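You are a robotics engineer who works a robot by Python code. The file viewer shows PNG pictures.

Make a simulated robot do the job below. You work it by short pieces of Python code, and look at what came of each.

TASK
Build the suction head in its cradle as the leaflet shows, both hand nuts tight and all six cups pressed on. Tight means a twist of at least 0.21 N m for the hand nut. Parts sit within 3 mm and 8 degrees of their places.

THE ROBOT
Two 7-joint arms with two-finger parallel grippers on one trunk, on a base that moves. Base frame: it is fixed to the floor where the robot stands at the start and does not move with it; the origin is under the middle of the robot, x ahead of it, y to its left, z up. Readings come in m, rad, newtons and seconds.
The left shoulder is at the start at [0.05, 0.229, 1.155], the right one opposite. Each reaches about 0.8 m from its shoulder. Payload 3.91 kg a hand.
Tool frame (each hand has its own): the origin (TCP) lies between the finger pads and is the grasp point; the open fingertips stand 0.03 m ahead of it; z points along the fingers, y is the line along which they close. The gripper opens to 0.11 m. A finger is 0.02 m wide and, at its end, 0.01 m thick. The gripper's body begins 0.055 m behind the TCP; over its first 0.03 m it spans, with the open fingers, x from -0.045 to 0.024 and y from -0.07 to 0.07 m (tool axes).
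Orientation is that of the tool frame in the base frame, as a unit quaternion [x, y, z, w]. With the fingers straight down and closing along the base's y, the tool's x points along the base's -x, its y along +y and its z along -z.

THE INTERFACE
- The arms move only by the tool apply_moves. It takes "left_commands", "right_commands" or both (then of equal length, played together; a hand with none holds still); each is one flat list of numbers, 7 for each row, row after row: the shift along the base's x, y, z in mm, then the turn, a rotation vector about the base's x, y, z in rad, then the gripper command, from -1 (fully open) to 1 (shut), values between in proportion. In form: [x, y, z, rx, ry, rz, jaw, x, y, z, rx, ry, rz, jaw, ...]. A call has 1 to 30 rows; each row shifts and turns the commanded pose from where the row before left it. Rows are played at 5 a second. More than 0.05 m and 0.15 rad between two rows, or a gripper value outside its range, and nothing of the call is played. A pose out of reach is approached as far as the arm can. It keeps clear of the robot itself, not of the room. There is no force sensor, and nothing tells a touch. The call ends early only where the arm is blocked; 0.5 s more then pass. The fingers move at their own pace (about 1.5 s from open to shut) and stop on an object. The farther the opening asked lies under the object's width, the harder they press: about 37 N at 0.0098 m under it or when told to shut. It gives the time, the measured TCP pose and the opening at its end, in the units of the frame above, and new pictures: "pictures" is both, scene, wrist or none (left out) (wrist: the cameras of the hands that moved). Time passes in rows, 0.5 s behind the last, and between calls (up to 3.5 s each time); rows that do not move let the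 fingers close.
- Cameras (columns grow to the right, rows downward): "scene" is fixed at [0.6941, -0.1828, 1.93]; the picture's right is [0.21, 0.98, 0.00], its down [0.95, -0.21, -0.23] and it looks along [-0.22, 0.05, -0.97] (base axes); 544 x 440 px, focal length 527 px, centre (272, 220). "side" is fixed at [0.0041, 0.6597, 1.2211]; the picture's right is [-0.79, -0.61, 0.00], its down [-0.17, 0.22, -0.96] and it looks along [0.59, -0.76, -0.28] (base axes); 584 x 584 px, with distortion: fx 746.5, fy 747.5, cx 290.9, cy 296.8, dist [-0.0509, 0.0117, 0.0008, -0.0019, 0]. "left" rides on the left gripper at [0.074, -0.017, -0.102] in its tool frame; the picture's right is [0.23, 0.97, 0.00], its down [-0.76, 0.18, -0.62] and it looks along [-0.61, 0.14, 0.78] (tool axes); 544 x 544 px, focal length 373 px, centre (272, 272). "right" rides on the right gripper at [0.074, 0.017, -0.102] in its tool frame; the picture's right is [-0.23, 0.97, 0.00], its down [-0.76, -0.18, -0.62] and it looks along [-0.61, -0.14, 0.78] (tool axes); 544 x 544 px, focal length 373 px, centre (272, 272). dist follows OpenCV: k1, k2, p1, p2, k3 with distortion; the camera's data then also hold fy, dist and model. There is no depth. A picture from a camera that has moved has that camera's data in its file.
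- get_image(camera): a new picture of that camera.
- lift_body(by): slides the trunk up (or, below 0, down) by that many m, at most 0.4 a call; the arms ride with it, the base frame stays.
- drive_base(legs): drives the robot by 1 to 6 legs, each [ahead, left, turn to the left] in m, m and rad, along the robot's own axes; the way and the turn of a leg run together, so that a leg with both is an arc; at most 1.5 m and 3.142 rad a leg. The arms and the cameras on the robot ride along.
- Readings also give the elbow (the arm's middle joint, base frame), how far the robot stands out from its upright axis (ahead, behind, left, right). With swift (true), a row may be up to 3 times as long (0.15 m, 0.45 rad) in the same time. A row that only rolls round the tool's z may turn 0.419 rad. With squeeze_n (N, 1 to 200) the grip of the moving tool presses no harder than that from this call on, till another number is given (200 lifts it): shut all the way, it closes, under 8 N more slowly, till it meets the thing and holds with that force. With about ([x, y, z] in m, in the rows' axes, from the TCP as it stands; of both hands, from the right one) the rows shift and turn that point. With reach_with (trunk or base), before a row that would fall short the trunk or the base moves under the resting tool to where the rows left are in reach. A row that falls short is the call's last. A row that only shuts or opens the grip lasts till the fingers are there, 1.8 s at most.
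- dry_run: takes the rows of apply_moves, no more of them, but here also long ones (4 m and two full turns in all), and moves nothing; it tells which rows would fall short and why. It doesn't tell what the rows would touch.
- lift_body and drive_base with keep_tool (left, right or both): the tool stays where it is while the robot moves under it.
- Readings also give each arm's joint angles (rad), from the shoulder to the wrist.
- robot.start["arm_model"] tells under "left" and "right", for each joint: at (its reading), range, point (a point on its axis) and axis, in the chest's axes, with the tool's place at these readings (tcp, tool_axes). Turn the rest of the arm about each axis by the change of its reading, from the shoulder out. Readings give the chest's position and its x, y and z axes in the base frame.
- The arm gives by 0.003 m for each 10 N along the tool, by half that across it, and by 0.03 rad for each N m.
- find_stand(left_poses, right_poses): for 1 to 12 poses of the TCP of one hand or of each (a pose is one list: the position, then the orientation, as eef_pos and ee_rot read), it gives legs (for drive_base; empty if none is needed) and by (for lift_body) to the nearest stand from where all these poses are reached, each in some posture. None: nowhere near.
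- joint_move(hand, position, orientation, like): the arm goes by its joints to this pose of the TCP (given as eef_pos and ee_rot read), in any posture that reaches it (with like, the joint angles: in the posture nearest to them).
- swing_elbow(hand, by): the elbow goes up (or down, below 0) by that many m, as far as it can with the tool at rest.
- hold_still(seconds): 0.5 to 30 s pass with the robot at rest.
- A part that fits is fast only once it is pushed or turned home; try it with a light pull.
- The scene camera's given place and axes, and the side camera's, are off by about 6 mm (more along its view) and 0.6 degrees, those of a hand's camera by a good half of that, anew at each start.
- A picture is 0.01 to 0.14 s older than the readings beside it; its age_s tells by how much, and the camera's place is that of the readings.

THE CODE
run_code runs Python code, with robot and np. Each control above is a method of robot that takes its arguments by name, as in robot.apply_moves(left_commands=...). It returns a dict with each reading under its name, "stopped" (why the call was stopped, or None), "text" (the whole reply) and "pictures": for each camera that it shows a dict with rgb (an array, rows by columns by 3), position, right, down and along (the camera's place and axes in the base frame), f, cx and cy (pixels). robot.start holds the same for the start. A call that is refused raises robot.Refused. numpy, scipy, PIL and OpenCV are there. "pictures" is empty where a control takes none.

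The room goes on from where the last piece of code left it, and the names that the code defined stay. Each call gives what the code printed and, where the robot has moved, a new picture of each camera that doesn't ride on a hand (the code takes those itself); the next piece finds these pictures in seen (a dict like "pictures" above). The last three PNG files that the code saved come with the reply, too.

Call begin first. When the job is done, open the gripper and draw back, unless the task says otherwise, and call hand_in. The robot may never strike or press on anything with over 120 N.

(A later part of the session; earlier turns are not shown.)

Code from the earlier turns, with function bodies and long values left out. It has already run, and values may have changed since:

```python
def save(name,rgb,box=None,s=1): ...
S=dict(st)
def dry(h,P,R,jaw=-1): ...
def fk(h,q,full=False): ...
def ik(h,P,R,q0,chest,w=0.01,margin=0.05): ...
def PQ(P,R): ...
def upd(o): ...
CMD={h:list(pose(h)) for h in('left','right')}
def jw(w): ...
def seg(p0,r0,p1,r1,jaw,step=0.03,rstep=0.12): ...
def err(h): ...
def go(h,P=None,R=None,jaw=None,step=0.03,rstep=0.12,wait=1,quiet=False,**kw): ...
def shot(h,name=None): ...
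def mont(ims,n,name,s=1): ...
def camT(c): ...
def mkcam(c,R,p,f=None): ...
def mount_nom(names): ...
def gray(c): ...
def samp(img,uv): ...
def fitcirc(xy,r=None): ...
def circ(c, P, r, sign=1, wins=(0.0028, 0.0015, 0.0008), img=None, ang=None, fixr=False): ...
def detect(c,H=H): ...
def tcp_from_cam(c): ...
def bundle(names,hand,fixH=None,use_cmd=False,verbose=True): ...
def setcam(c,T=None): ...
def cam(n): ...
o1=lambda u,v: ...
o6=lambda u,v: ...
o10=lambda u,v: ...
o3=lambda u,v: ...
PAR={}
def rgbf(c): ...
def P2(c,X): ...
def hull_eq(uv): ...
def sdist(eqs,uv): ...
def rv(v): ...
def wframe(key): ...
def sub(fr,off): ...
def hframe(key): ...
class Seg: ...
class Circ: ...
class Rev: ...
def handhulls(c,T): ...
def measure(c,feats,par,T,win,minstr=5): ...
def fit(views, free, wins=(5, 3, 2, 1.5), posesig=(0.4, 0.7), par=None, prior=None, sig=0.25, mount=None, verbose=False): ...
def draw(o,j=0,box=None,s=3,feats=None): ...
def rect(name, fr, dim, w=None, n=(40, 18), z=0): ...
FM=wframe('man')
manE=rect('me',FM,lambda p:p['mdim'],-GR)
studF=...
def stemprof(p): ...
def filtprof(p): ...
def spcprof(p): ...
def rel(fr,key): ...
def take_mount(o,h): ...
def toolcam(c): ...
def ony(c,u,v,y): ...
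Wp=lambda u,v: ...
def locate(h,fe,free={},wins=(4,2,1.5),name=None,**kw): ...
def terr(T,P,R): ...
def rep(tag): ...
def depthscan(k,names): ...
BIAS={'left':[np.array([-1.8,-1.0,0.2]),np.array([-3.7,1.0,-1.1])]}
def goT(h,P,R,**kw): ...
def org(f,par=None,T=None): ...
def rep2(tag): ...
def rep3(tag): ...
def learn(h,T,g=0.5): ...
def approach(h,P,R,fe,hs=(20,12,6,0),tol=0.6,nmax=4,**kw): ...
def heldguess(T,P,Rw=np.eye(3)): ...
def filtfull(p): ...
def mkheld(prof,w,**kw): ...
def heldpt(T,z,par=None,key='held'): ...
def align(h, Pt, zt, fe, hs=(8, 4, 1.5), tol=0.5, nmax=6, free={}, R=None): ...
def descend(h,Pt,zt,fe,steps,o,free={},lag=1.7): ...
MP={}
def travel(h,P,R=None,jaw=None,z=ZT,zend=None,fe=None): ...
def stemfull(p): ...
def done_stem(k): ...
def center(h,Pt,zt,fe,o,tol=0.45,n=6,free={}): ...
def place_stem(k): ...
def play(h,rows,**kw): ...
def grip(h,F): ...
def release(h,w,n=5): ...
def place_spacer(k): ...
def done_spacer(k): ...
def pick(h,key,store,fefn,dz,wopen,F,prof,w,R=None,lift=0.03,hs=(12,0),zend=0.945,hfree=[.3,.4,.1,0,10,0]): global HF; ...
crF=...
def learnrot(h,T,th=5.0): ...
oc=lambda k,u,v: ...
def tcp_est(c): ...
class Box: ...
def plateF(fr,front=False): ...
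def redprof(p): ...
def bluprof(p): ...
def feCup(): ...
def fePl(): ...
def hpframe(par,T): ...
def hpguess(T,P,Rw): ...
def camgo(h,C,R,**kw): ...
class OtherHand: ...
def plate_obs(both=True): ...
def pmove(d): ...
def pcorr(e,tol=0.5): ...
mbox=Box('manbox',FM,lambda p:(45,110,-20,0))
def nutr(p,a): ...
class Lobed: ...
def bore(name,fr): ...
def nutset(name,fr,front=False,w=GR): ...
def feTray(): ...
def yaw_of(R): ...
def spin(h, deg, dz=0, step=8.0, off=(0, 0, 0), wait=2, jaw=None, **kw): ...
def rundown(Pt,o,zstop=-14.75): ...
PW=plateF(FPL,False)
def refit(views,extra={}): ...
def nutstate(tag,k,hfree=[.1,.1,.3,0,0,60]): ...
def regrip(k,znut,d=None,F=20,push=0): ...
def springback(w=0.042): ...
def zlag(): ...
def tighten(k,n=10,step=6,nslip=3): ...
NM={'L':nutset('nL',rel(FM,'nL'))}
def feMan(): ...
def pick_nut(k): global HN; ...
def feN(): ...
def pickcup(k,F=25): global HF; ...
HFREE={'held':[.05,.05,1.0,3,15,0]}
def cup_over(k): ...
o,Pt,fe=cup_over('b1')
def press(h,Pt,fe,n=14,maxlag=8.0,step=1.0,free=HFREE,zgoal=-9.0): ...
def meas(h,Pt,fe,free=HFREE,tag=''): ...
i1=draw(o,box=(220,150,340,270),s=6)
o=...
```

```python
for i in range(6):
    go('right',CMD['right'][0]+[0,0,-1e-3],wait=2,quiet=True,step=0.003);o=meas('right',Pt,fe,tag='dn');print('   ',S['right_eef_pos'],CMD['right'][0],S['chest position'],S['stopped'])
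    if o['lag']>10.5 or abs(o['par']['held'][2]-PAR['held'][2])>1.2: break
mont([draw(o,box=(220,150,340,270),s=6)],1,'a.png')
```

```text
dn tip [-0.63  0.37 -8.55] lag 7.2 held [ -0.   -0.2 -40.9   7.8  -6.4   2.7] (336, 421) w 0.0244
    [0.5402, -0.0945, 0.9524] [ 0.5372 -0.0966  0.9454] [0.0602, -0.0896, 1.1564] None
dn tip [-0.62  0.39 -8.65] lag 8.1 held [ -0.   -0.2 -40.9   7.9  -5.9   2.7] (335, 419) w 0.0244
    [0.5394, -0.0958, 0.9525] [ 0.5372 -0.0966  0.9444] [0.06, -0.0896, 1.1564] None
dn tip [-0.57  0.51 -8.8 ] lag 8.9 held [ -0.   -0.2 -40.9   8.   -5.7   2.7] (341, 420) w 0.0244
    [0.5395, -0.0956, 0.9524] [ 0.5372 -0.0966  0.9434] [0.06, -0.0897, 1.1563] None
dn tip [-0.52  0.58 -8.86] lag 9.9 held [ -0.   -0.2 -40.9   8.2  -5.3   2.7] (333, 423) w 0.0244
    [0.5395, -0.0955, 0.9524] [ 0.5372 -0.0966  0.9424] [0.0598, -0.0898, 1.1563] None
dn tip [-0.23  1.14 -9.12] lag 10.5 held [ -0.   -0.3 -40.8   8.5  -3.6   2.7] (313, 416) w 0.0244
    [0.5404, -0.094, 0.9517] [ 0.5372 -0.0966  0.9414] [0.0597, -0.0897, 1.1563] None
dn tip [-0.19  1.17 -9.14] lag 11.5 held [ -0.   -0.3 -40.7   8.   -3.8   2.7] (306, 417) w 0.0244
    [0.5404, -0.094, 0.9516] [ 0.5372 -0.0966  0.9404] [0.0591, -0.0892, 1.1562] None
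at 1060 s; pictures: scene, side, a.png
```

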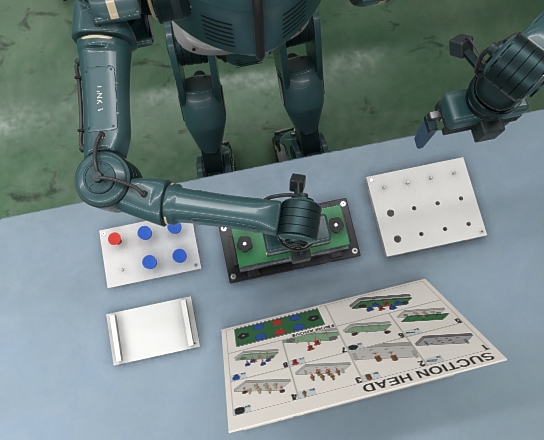

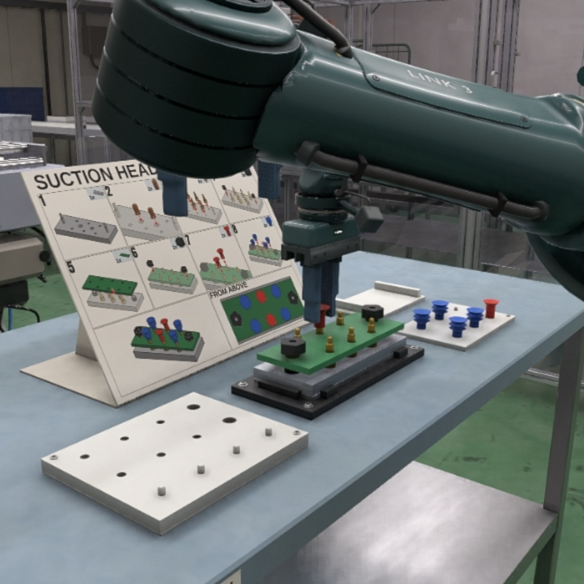

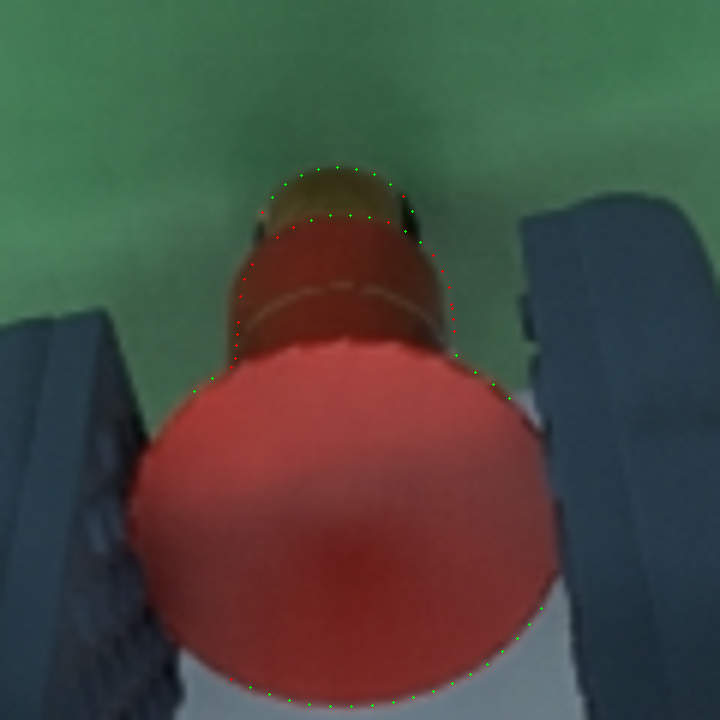

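```python
for dz in (3,3,2):
    go('right',CMD['right'][0]+[0,0,dz*1e-3],wait=2,quiet=True,step=0.003);o=meas('right',Pt,fe,tag='up%d'%dz)
release('right',0.036)
o=locate('right',feMan());print('after release lag',((o['T'][0][0]-CMD['right'][0])*1000).round(2))
i1=draw(o,box=(190,130,370,330),s=4)
go('right',CMD['right'][0]+[0,0,0.045],wait=2,step=0.01)
PAR['cb1']=np.array([*PAR['mb1'][:2],28.9,0,0,0.])
CB={}
def mkcup(k,red):
    f=Rev('c'+k,rel(FM,'c'+k),redprof if red else bluprof,None);f.ign=('plate','manbox');return f
CB['b1']=mkcup('b1',True)
o=locate('right',feMan()+list(CB.values()),{'cb1':[.5,.5,1,20,20,0]});print(o['par']['cb1'].round(2),o['sd']['cb1'].round(2),o['n'],((o['T'][0][0]-CMD['right'][0])*1000).round(2))
mont([i1,draw(o,box=(190,130,370,330),s=4)],2,'a.png')
```

```text
up3 tip [-0.19  1.16 -9.16] lag 8.4 held [ -0.   -0.3 -40.7   8.6  -3.1   2.7] (310, 419) w 0.0244
up3 tip [-0.12  1.15 -9.14] lag 5.5 held [ -0.   -0.3 -40.8   8.5  -2.3   2.7] (310, 418) w 0.0244
up2 tip [-0.13  1.06 -8.93] lag 3.6 held [ -0.   -0.3 -40.7   8.   -4.1   2.7] (311, 415) w 0.0244
opened 0.0364
after release lag [2.77 1.38 0.9 ]
right at [ 0.5372 -0.0966  0.9934] err mm [1.6 1.9 0.2] mrad [-4.  4.  0.] w 0.0364
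[24.71  0.05 29.47 -0.62 -2.11  0.  ] [0.24 0.11 0.32 4.07 6.46 0.  ] [(450, 528)] [1.33 1.7  1.13]
at 1066 s; pictures: scene, side, a.png
```

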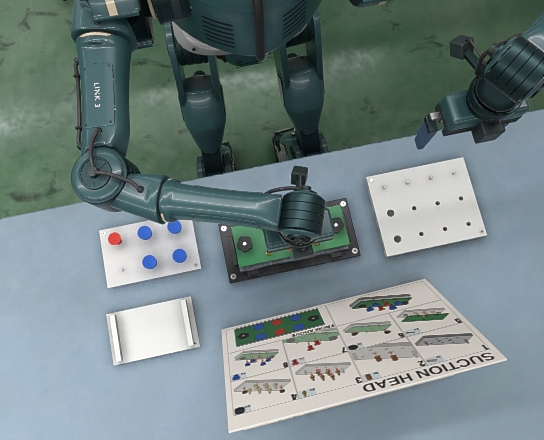

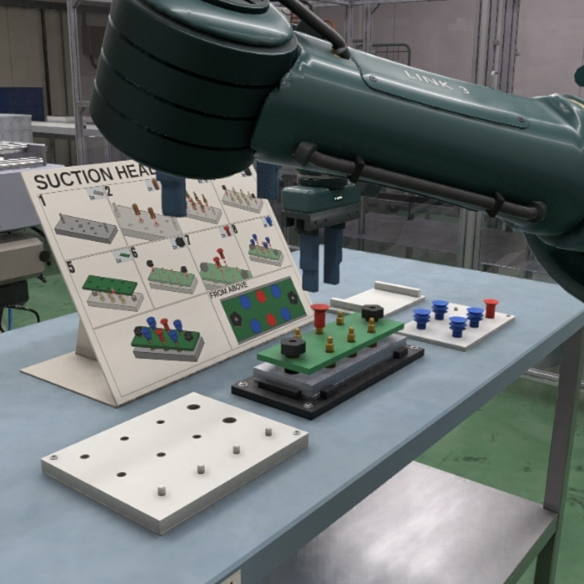

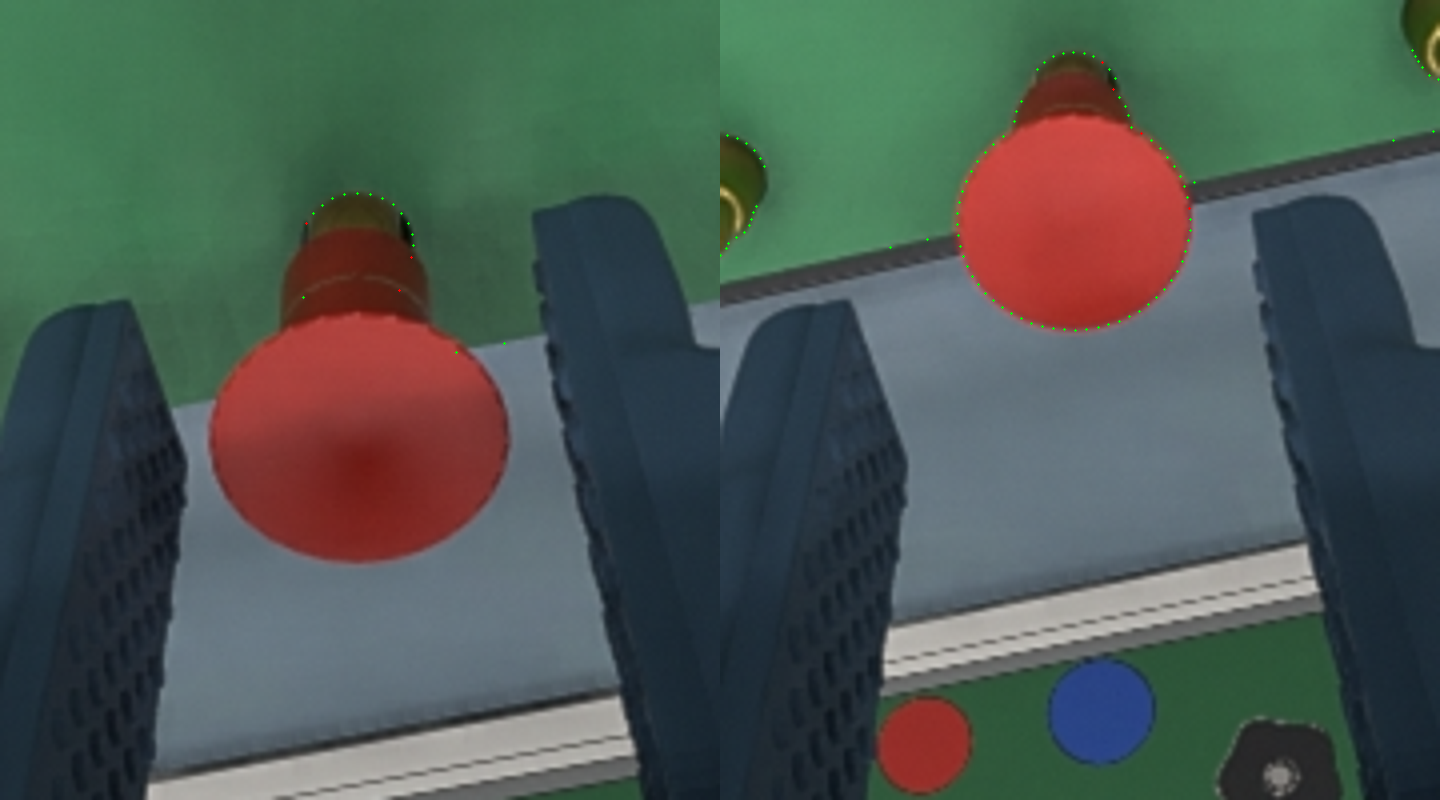

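```python
PAR['cb1']=o['par']['cb1']
def feMan(): return PW+manE+[mbox]+crF+[f for k,f in studF.items() if k not in NM]+list(MP.values())+sum(NM.values(),[])+list(CB.values())
learn('right',o['T'][0],0.85)
go('right',[*CMD['right'][0][:2],1.005],wait=0,quiet=True)
o,ims=pickcup('r0')
mont(ims,2,'a.png')
```

```text
travel bias [-0.07  1.25  0.36] [0. 0. 0.] (313, 316) [-0.7  0.6 -0.1  0.  -0.3  0.6]
 dz 22 err [0.62 0.45 0.41] [3.6 0.7 0.7] (249, 258)
 dz 10 err [0.46 0.41 0.13] [3.6 0.3 1. ] (230, 239)
 dz 0 err [ 0.59  0.4  -0.25] [ 3.6 -0.3  1.6] (204, 213)
width 0.0246
in tray [-29.88 -59.46   0.01  -0.48   2.19   0.  ]
guess [ -0.56  -0.52 -41.26  -3.53   2.27  -0.67]
held [ -0.63  -0.43 -41.24   0.84   6.24  -0.67] [0.08 0.05 0.09 3.05 3.58 0.  ] width 0.0246
at 1076 s; pictures: scene, side, a.png
```

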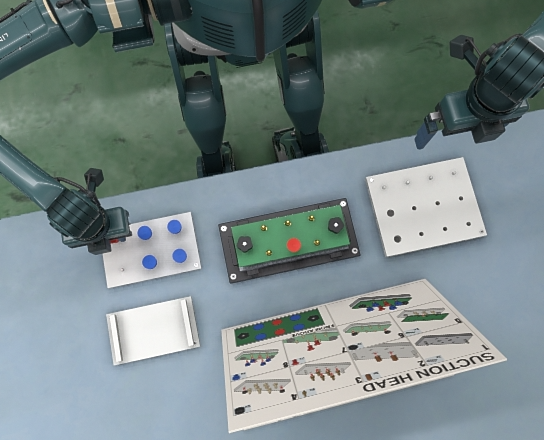

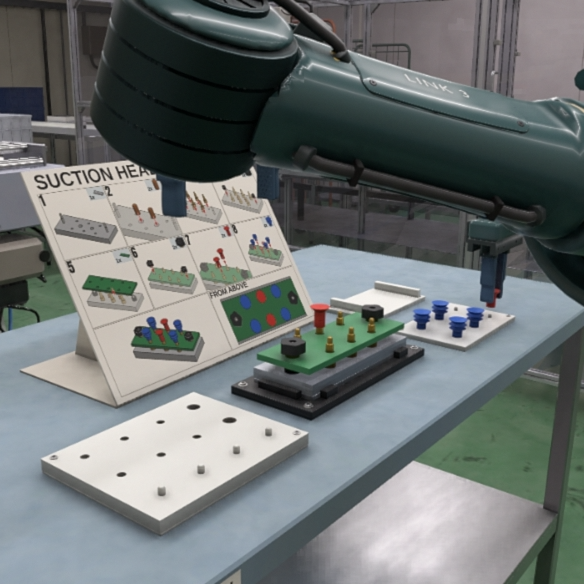

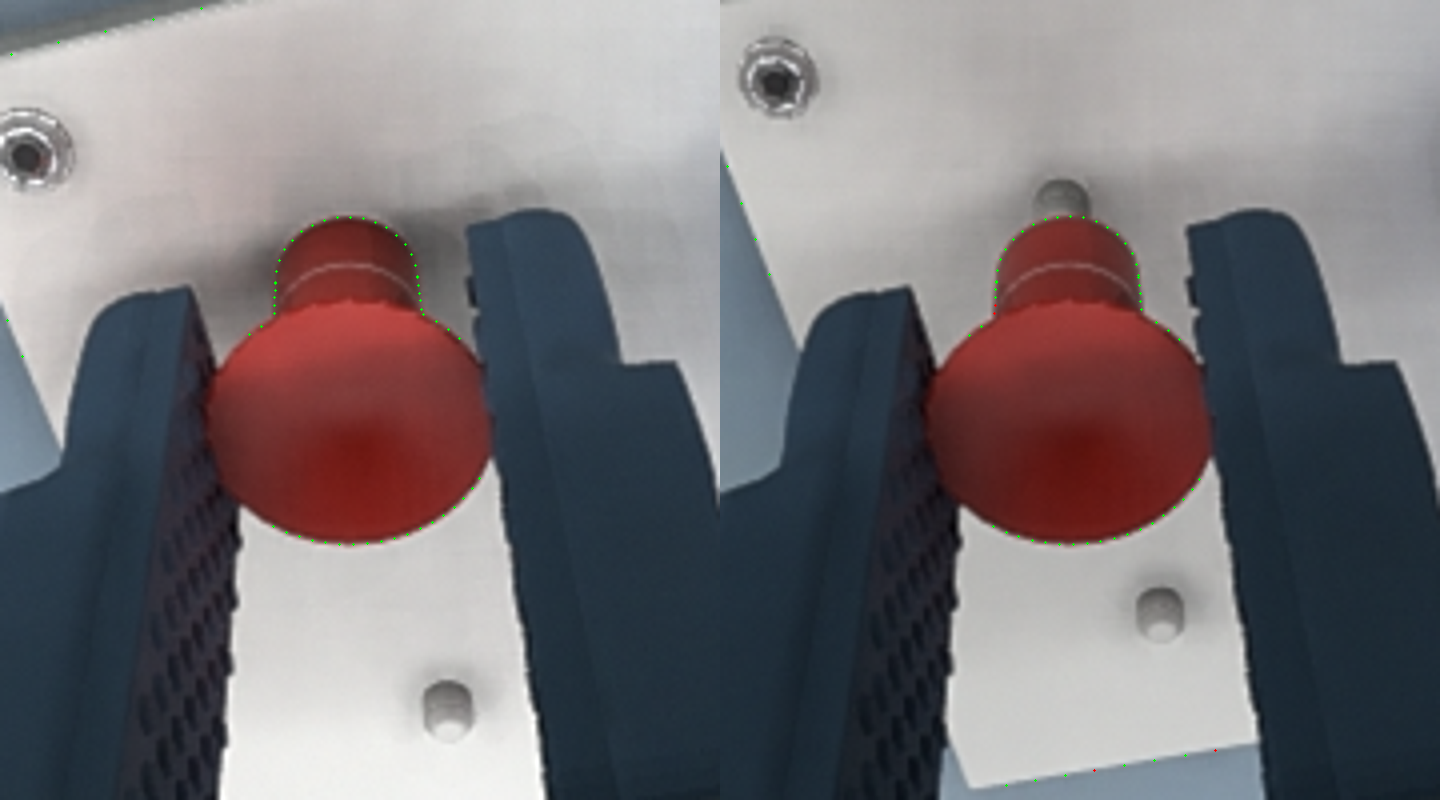

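```python
o,Pt,fe=cup_over('a1')
mont([draw(o,s=2),draw(o,box=(190,130,370,330),s=4)],2,'a.png')
```

```text
travel bias [0.89 0.53 0.93] [0. 0. 0.] (518, 555) [ 0.5 -0.9  0.3 -0.3 -0.6 -0.7]
held [ -0.56  -0.44 -41.22   0.3    2.4   -0.67]
 hover 9 tip [0.33 0.37 9.2 ] rot [1.2 2.3 0.2] (521, 575) 
 hover 4 tip [0.35 0.33 4.28] rot [1.  2.9 0.1] (526, 575) 
 hover 1.5 tip [0.3  0.33 2.18] rot [0.8 2.6 0. ] (512, 573)
at 1084 s; pictures: scene, side
```

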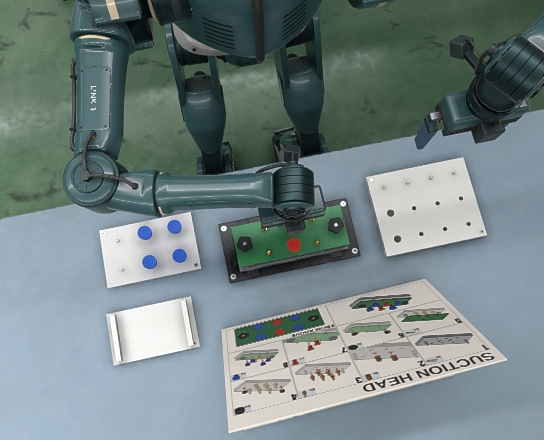

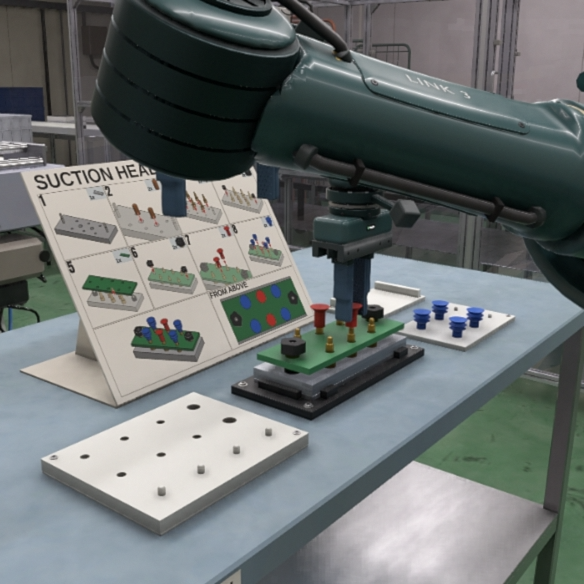

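```python
i1=draw(o,box=(190,130,370,330),s=4)
o,ok=descend('right',Pt,0,fe,[0,-1.5,-3,-4,-5,-6],o,free=HFREE,lag=2.2)
e=(heldpt(o['T'][0],0,o['par'])-Pt)*1000
if e[2]<-1.8:
    o=press('right',Pt,fe,maxlag=8.3)
mont([i1,draw(o,box=(190,130,370,330),s=4)],2,'a.png')
```

```text
down 0 tip [-0.18 -0.3  -0.2 ] rot [0.7 2.1 0.2] (503, 554) [ -0.57  -0.45 -41.2    0.09   0.37  -0.67]
 down -1.5 tip [-0.1  -0.06 -1.28] rot [ 1.4  1.4 -0.2] (501, 558) [ -0.57  -0.45 -41.34   0.07   6.48  -0.67]
 down -3 tip [-0.13 -0.08 -2.67] rot [1.7 0.9 0. ] (488, 549) [ -0.57  -0.44 -41.37   0.14   8.29  -0.67]
 down -4 tip [-0.13 -0.03 -3.15] rot [ 1.   1.  -0.1] (479, 542) [ -0.57  -0.45 -41.24   0.24   2.18  -0.67]
 down -5 tip [-0.14 -0.01 -3.35] rot [1.  0.7 0. ] (486, 548) [ -0.57  -0.44 -41.22   0.2    1.08  -0.67]
 down -6 tip [-0.13  0.01 -4.26] rot [0.7 1.2 0. ] (486, 544) [ -0.57  -0.45 -41.37   0.15   9.36  -0.67]
 press tip [-0.11  0.02 -4.8 ] lag 3.1 held [ -0.6  -0.4 -41.5   0.2  15.8  -0.7] (482, 538) w 0.0246
 press tip [-0.14  0.03 -5.43] lag 3.5 held [ -0.6  -0.4 -41.4  -0.   12.6  -0.7] (484, 539) w 0.0246
 press tip [-0.14  0.05 -5.66] lag 4.2 held [ -0.6  -0.4 -41.4   0.2  11.5  -0.7] (476, 536) w 0.0246
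 press tip [-0.14  0.07 -5.71] lag 5.1 held [ -0.6  -0.4 -41.4   0.1  11.4  -0.7] (478, 535) w 0.0246
 press tip [-0.13  0.08 -7.84] lag 4.0 held [ -0.6  -0.4 -41.3   0.2  10.   -0.7] (454, 519) w 0.0246
 press tip [-0.11  0.1  -8.68] lag 4.2 held [ -0.6  -0.4 -41.4   0.2  13.3  -0.7] (456, 520) w 0.0246
 press tip [-0.11  0.13 -8.71] lag 5.1 held [ -0.6  -0.4 -41.3   0.1   8.2  -0.7] (461, 518) w 0.0246
 press tip [-0.09  0.16 -8.93] lag 5.9 held [ -0.6  -0.4 -41.4   0.2  11.1  -0.7] (450, 517) w 0.0246
 press tip [-0.07  0.2  -9.1 ] lag 6.7 held [ -0.6  -0.4 -41.4   0.4  12.1  -0.7] (442, 513) w 0.0246
 press tip [-0.04  0.22 -9.33] lag 7.6 held [ -0.6  -0.5 -41.5   0.5  18.   -0.7] (454, 518) w 0.0246
 press tip [ 0.    0.29 -9.35] lag 8.5 held [ -0.6  -0.5 -41.4   0.4  13.9  -0.7] (457, 519) w 0.0246
at 1096 s; pictures: scene, side, a.png
```

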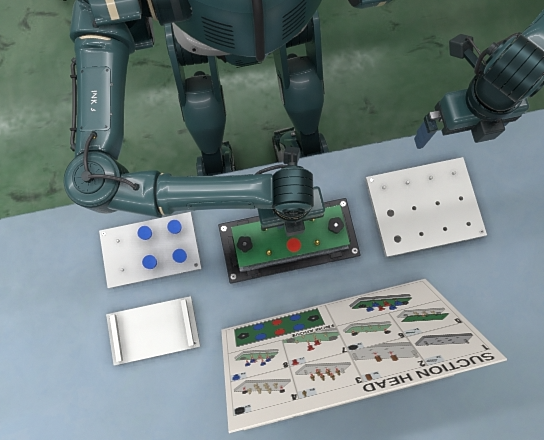

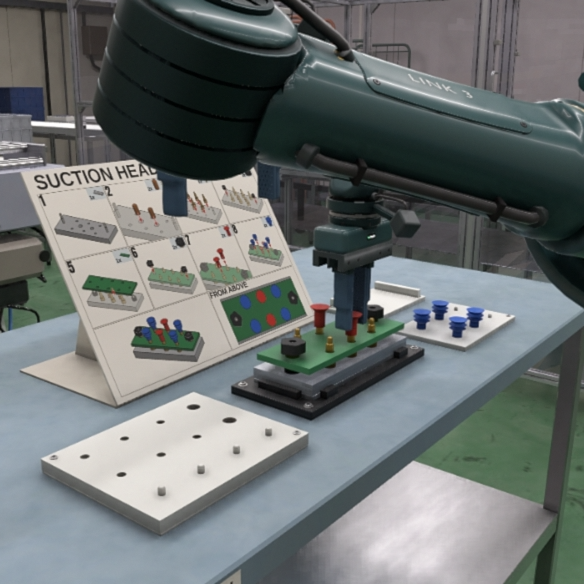

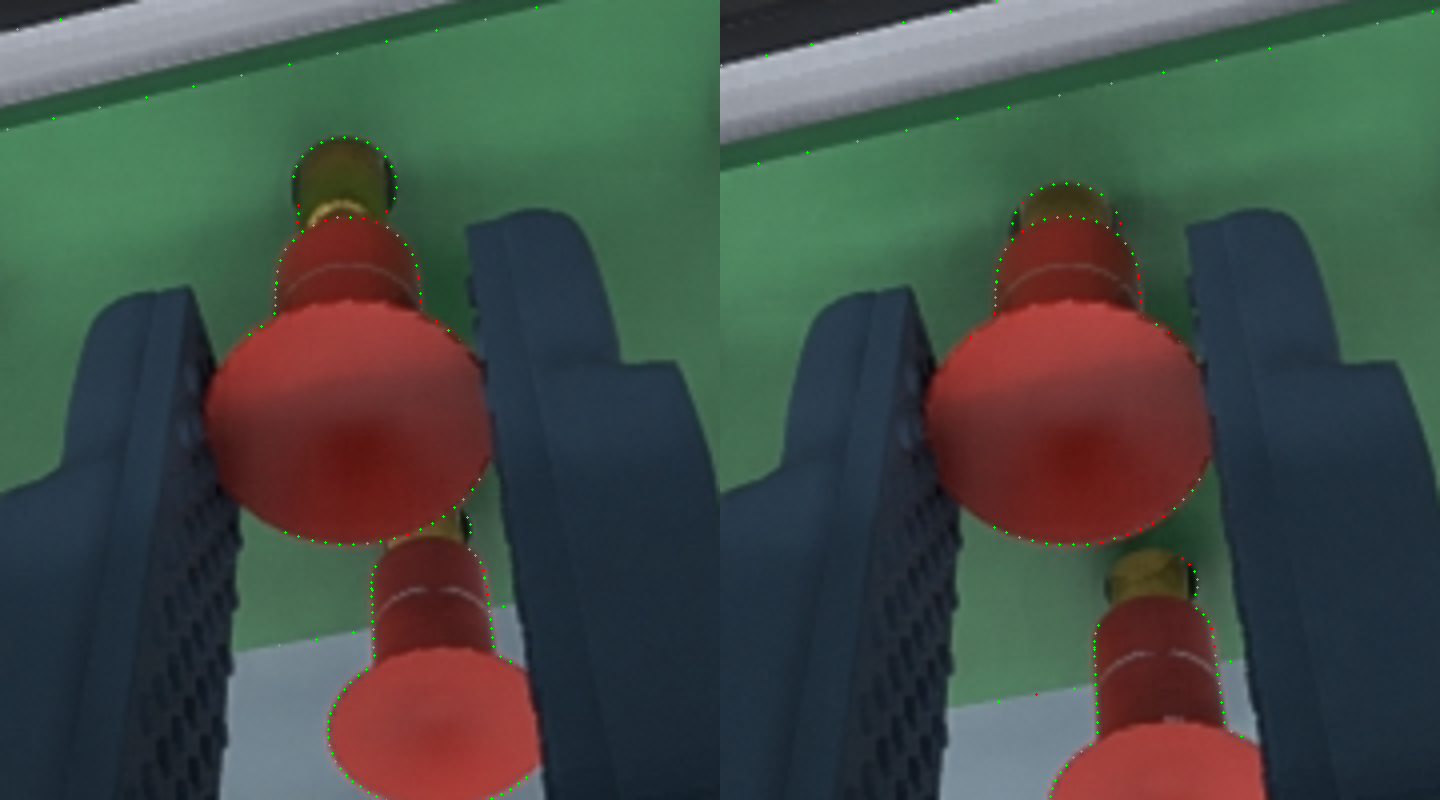

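```python
def finishcup(k,red,o):
    h='right'
    lag=(o['T'][0][0][2]-CMD[h][0][2])*1000-BIAS[h][0][2]
    go(h,CMD[h][0]+[0,0,round(lag-2.5)*1e-3],wait=2,quiet=True,step=0.003);o=meas(h,Pt,fe,tag='unloaded')
    release(h,0.036)
    go(h,CMD[h][0]+[0,0,0.045],wait=2,step=0.01,quiet=True)
    PAR['c'+k]=np.array([*PAR['m'+k][:2],29.3,0,0,0.]);CB[k]=mkcup(k,red)
    o=locate(h,feMan(),{'c'+j:[.5,.5,1,20,20,0] for j in CB})
    for j in CB: print(j,o['par']['c'+j].round(2),o['sd']['c'+j][:3].round(2))
    PAR['c'+k]=o['par']['c'+k];print(o['n'],((o['T'][0][0]-CMD[h][0])*1000).round(2));learn(h,o['T'][0],0.85)
    go(h,[*CMD[h][0][:2],1.005],wait=0,quiet=True)
    return o
o=finishcup('a1',True,o)
mont([draw(o,box=(130,80,430,330),s=3)],1,'a.png')
```

```text
unloaded tip [-0.03  0.26 -9.29] lag 2.5 held [ -0.6  -0.4 -41.4   0.1  11.3  -0.7] (450, 522) w 0.0246
opened 0.0364
b1 [24.55 -0.05 29.42 -4.17  3.54  0.  ] [0.32 0.08 0.32]
a1 [-25.29   0.36  30.34   2.63  -4.05   0.  ] [0.22 0.1  0.32]
[(545, 572)] [0.22 0.75 1.63]
at 1100 s; pictures: scene, side, a.png
```

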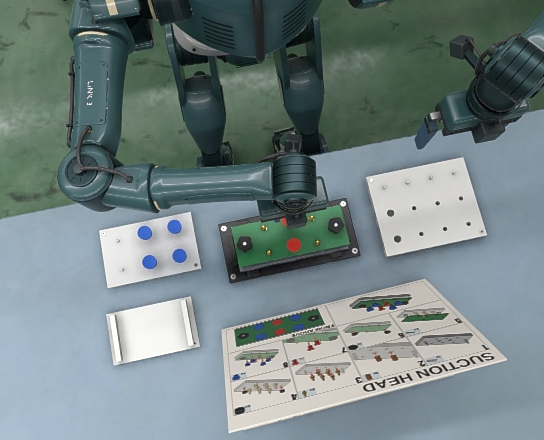

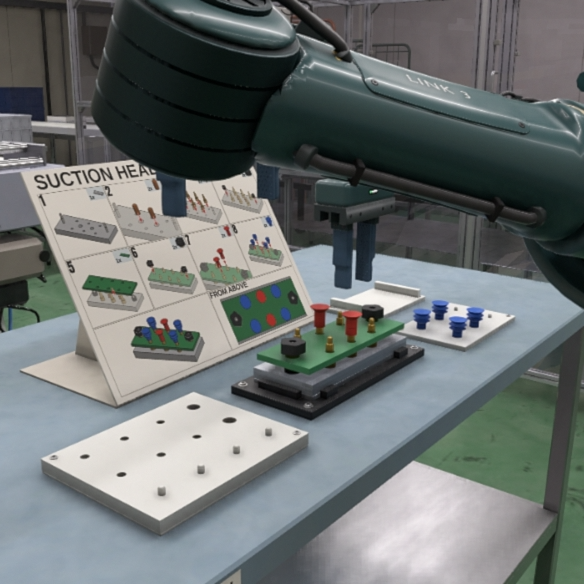

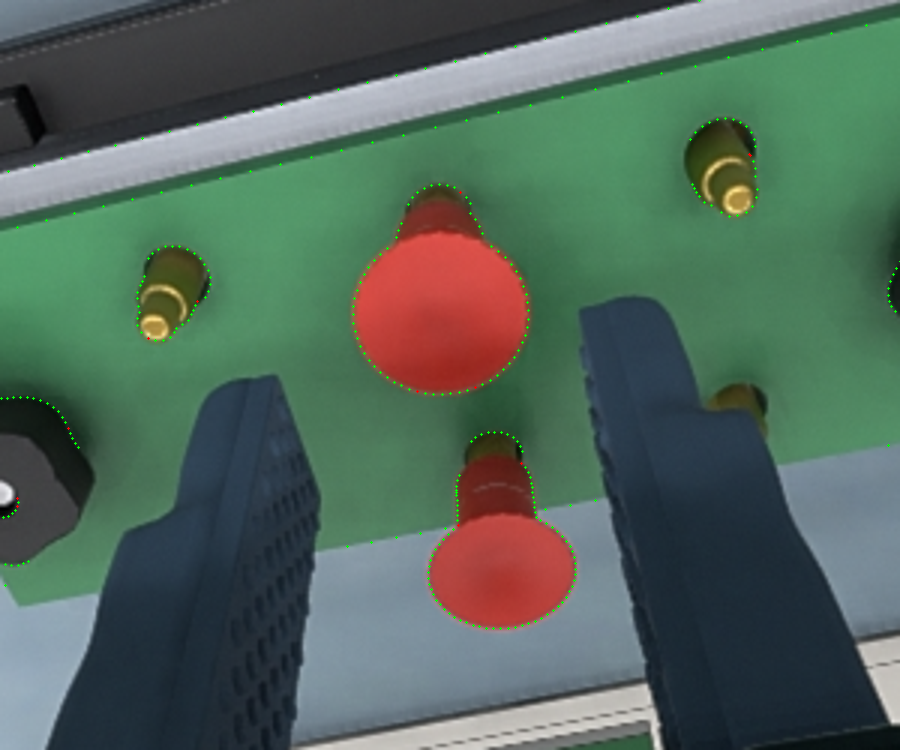

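```python
o,ims=pickcup('u1')
mont(ims,2,'a.png')
```

```text
travel bias [0.75 0.57 1.51] [0. 0. 0.] (273, 278) [ 0.   0.7 -0.6  0.1 -0.6  0.3]
 dz 22 err [ 0.34 -0.53 -1.1 ] [0.5 1.1 0.3] (249, 261)
 dz 10 err [-0.55  0.02  0.51] [-0.8  1.1  1.3] (243, 256)
 dz 0 err [-0.46 -0.03  0.1 ] [-0.   1.1  0.7] (234, 250)
width 0.0252
in tray [29.89 -0.11  0.01  0.3   3.04  0.  ]
guess [  0.41  -0.45 -40.05   0.18   1.77   0.5 ]
held [  0.37  -0.41 -40.04   2.8    4.98   0.5 ] [0.1  0.1  0.09 6.24 5.88 0.  ] width 0.0252
at 1110 s; pictures: scene, side, a.png
```

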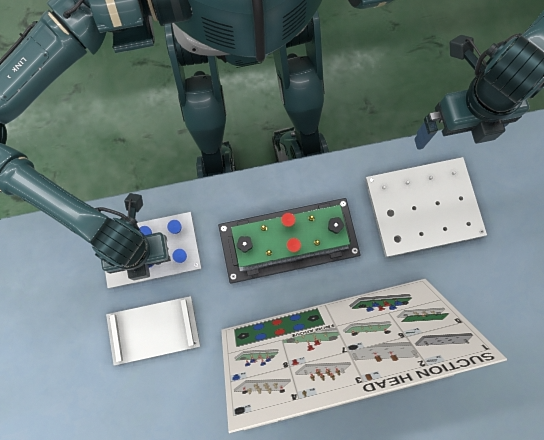

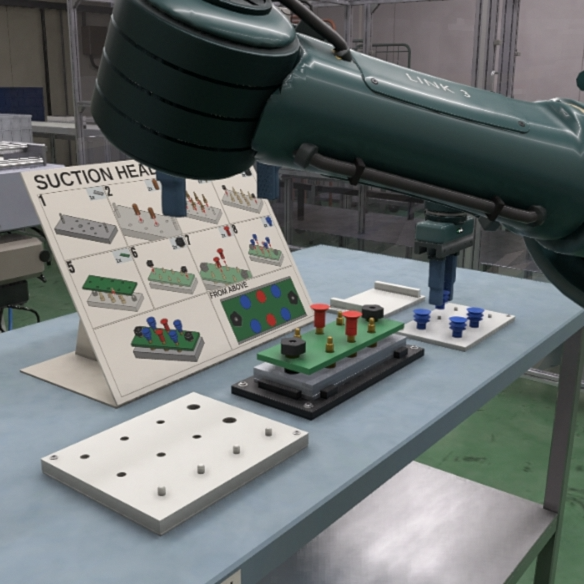

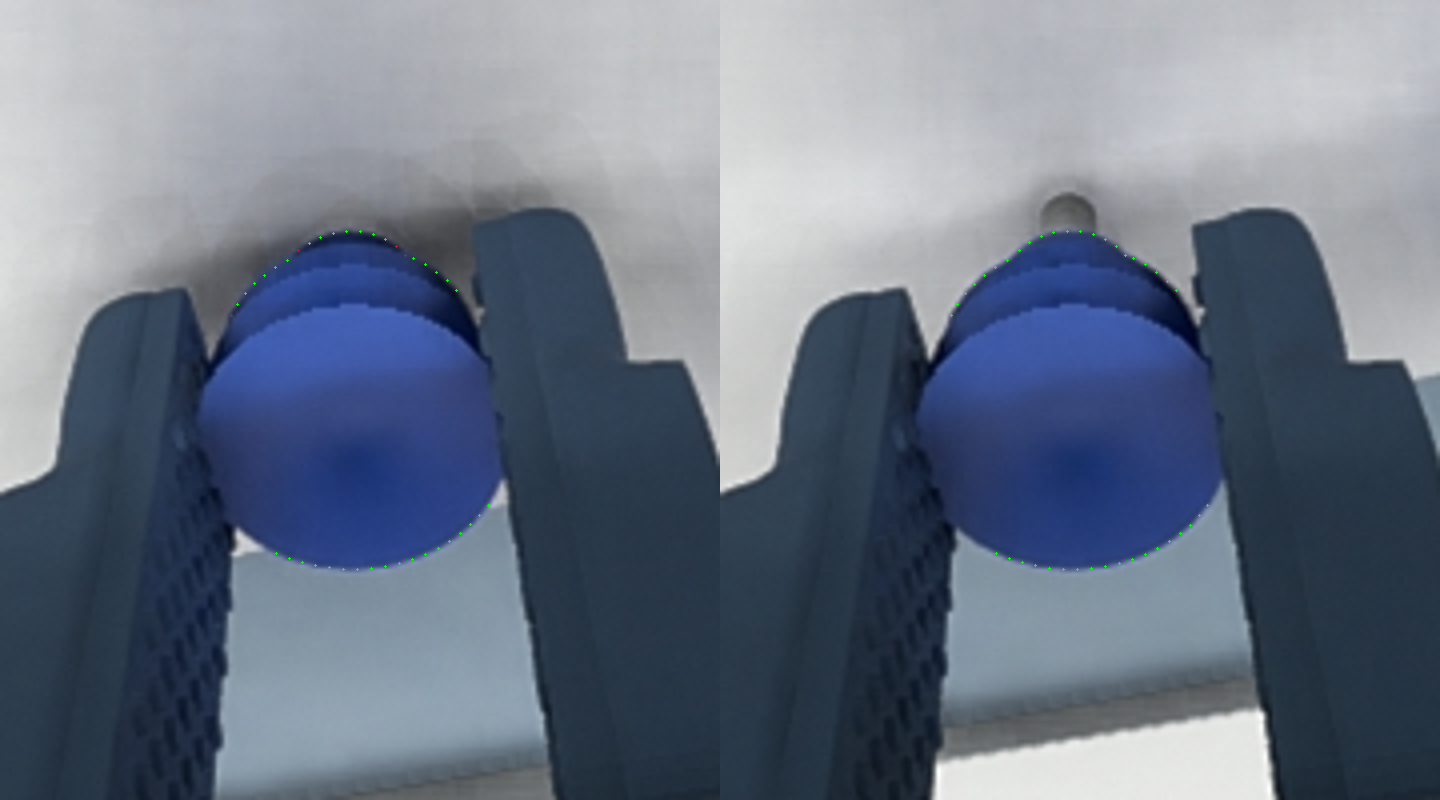

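```python
o,Pt,fe=cup_over('b0')
mont([draw(o,box=(160,100,400,340),s=4)],1,'a.png')
save('b.png',robot.get_image(camera='side')['pictures']['side']['rgb'],(270,260,410,370),7)
```

```text
travel bias [-0.17 -0.29  1.84] [0. 0. 0.] (341, 418) [ 0.1 -0.   0.8 -0.4 -0.5  0.3]
held [  0.34  -0.43 -40.02   2.66   7.72   0.5 ]
 hover 9 tip [ 1.03 -0.02  9.52] rot [0.2 0.9 0.5] (324, 401) 
 hover 4 tip [ 0.09 -0.69  4.1 ] rot [0.2 1.  1.1] (311, 401) 
 hover 1.5 tip [-1.01 -0.36  1.18] rot [-0.   0.7  1.8] (323, 396) 
 hover 1.5 tip [0.26 0.36 1.06] rot [0.4 0.7 0.8] (314, 397)
at 1118 s; pictures: scene, side, a.png, b.png
```

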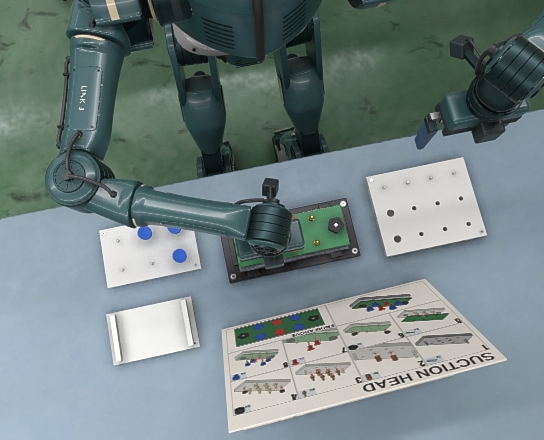

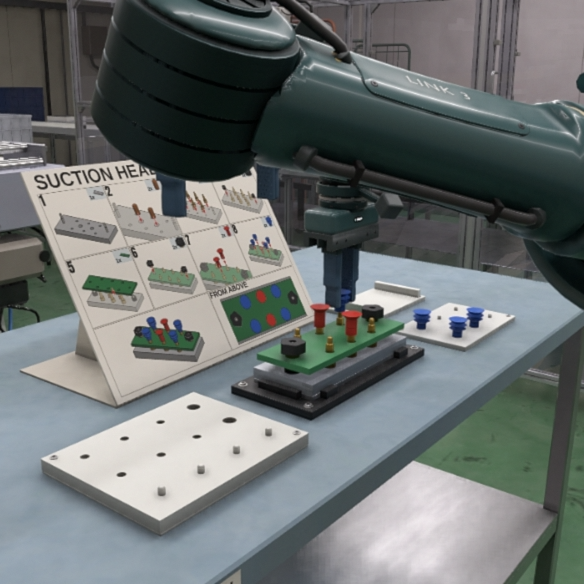

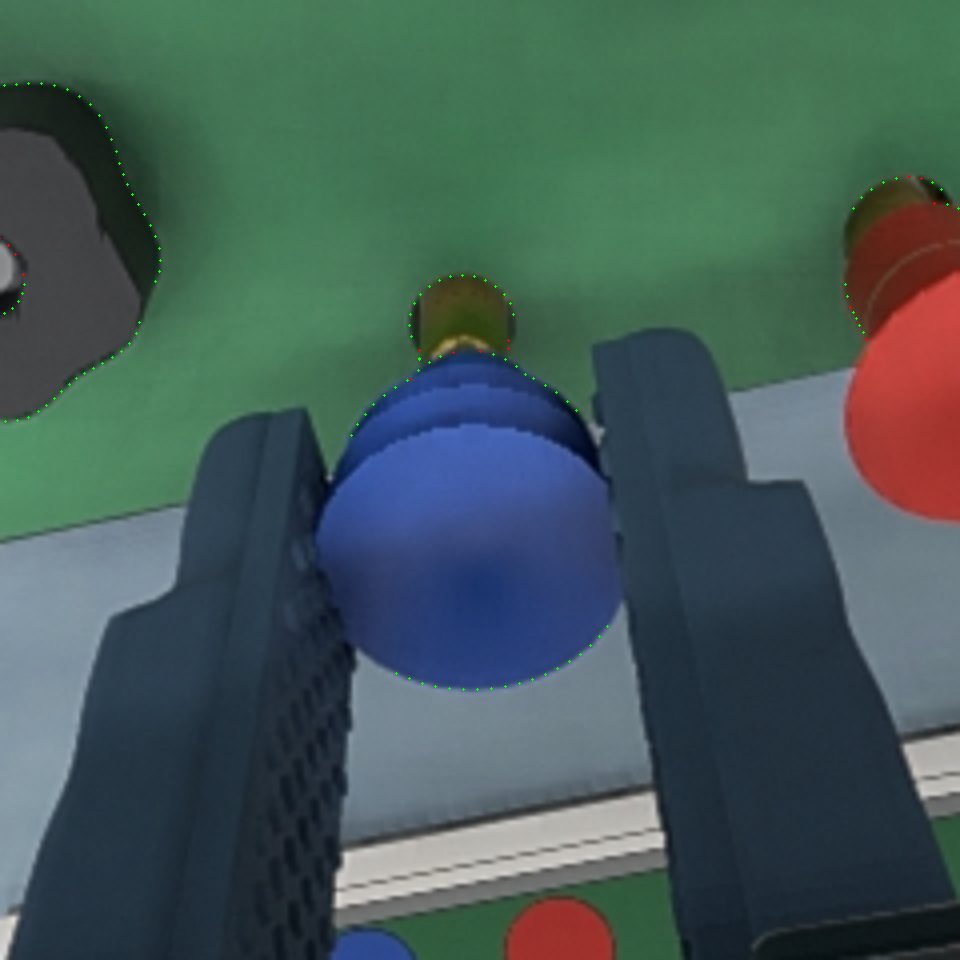

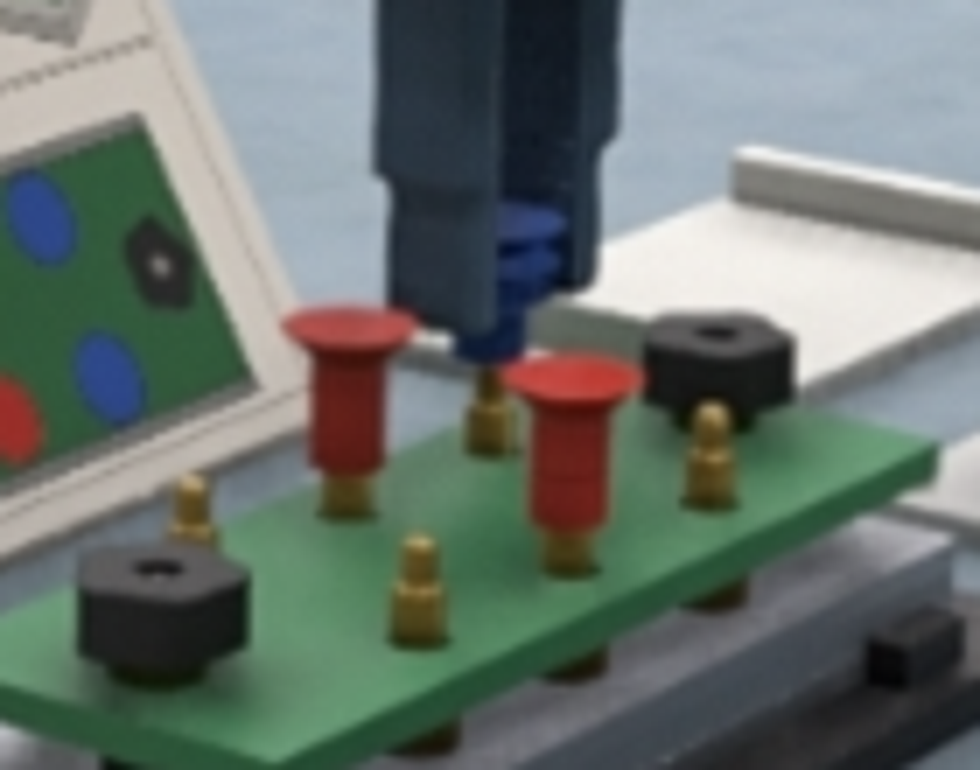

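```python
def presscup(o):
    o,ok=descend('right',Pt,0,fe,[0,-1.5,-3,-4,-5,-6],o,free=HFREE,lag=2.2)
    e=(heldpt(o['T'][0],0,o['par'])-Pt)*1000
    if e[2]<-1.8:
        o=press('right',Pt,fe,maxlag=8.3)
    return o
o=presscup(o)
mont([draw(o,box=(160,100,400,340),s=4)],1,'a.png')
save('b.png',robot.get_image(camera='side')['pictures']['side']['rgb'],(270,260,410,370),7)
```

```text
down 0 tip [0.25 0.4  0.26] rot [0.4 0.5 1.2] (309, 394) [  0.33  -0.42 -39.85   2.46   0.59   0.5 ]
 down -1.5 tip [ 0.06  0.15 -0.78] rot [-1.1  0.6  0.7] (308, 394) [  0.33  -0.42 -39.89   2.38  -2.38   0.5 ]
 down -3 tip [ 0.14  0.33 -2.26] rot [-3.9  2.4 -0. ] (306, 389) [  0.33  -0.42 -39.86   2.51  -3.8    0.5 ]
 down -4 tip [ 0.11  0.28 -2.57] rot [-1.   1.5  0.9] (307, 394) [  0.33  -0.42 -39.87   2.49  -3.83   0.5 ]
 down -5 tip [ 0.08  0.23 -3.11] rot [-0.7  0.1  1. ] (306, 392) [  0.33  -0.42 -39.86   2.4   -3.8    0.5 ]
 down -6 tip [ 0.12  0.33 -3.42] rot [-3.4  0.7  0.3] (301, 393) [  0.33  -0.42 -39.88   2.51  -3.46   0.5 ]
 LAG
 press tip [ 0.34  0.23 -4.22] lag 2.3 held [  0.3  -0.4 -40.    2.4  -2.5   0.5] (307, 391) w 0.0252
 press tip [ 0.32  0.25 -5.12] lag 2.4 held [  0.3  -0.4 -40.    2.3  -1.6   0.5] (303, 392) w 0.0252
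 press tip [ 0.32  0.24 -5.48] lag 3.1 held [  0.3  -0.4 -40.    2.4  -1.8   0.5] (304, 394) w 0.0252
 press tip [ 0.32  0.28 -7.64] lag 1.9 held [  0.3  -0.4 -40.    2.3  -0.9   0.5] (294, 377) w 0.0252
 press tip [ 0.33  0.28 -7.77] lag 2.8 held [  0.3  -0.4 -40.    2.1  -0.4   0.5] (293, 379) w 0.0252
 press tip [ 0.36  0.27 -8.59] lag 3.0 held [  0.3  -0.4 -40.1   2.3   0.1   0.5] (292, 386) w 0.0252
 press tip [ 0.39  0.28 -8.7 ] lag 3.9 held [  0.3  -0.4 -40.    2.4  -0.9   0.5] (289, 387) w 0.0252
 press tip [ 0.42  0.33 -8.87] lag 4.7 held [  0.3  -0.4 -40.1   2.3   0.8   0.5] (294, 385) w 0.0252
 press tip [ 0.45  0.34 -8.93] lag 5.7 held [  0.3  -0.4 -40.1   2.3  -0.6   0.5] (289, 380) w 0.0252
 press tip [ 0.51  0.38 -9.04] lag 6.5 held [  0.3  -0.4 -40.    2.3  -1.6   0.5] (290, 380) w 0.0252
 press tip [ 0.56  0.41 -9.14] lag 7.5 held [  0.3  -0.4 -40.1   2.4  -1.2   0.5] (284, 382) w 0.0252
 press tip [ 0.87  0.73 -9.34] lag 8.2 held [  0.3  -0.4 -40.1   3.   -0.3   0.5] (273, 367) w 0.0252
 press tip [ 0.83  0.77 -9.37] lag 9.2 held [  0.3  -0.4 -40.    3.2  -1.4   0.5] (269, 368) w 0.0252
at 1131 s; pictures: scene, side, a.png, b.png
```

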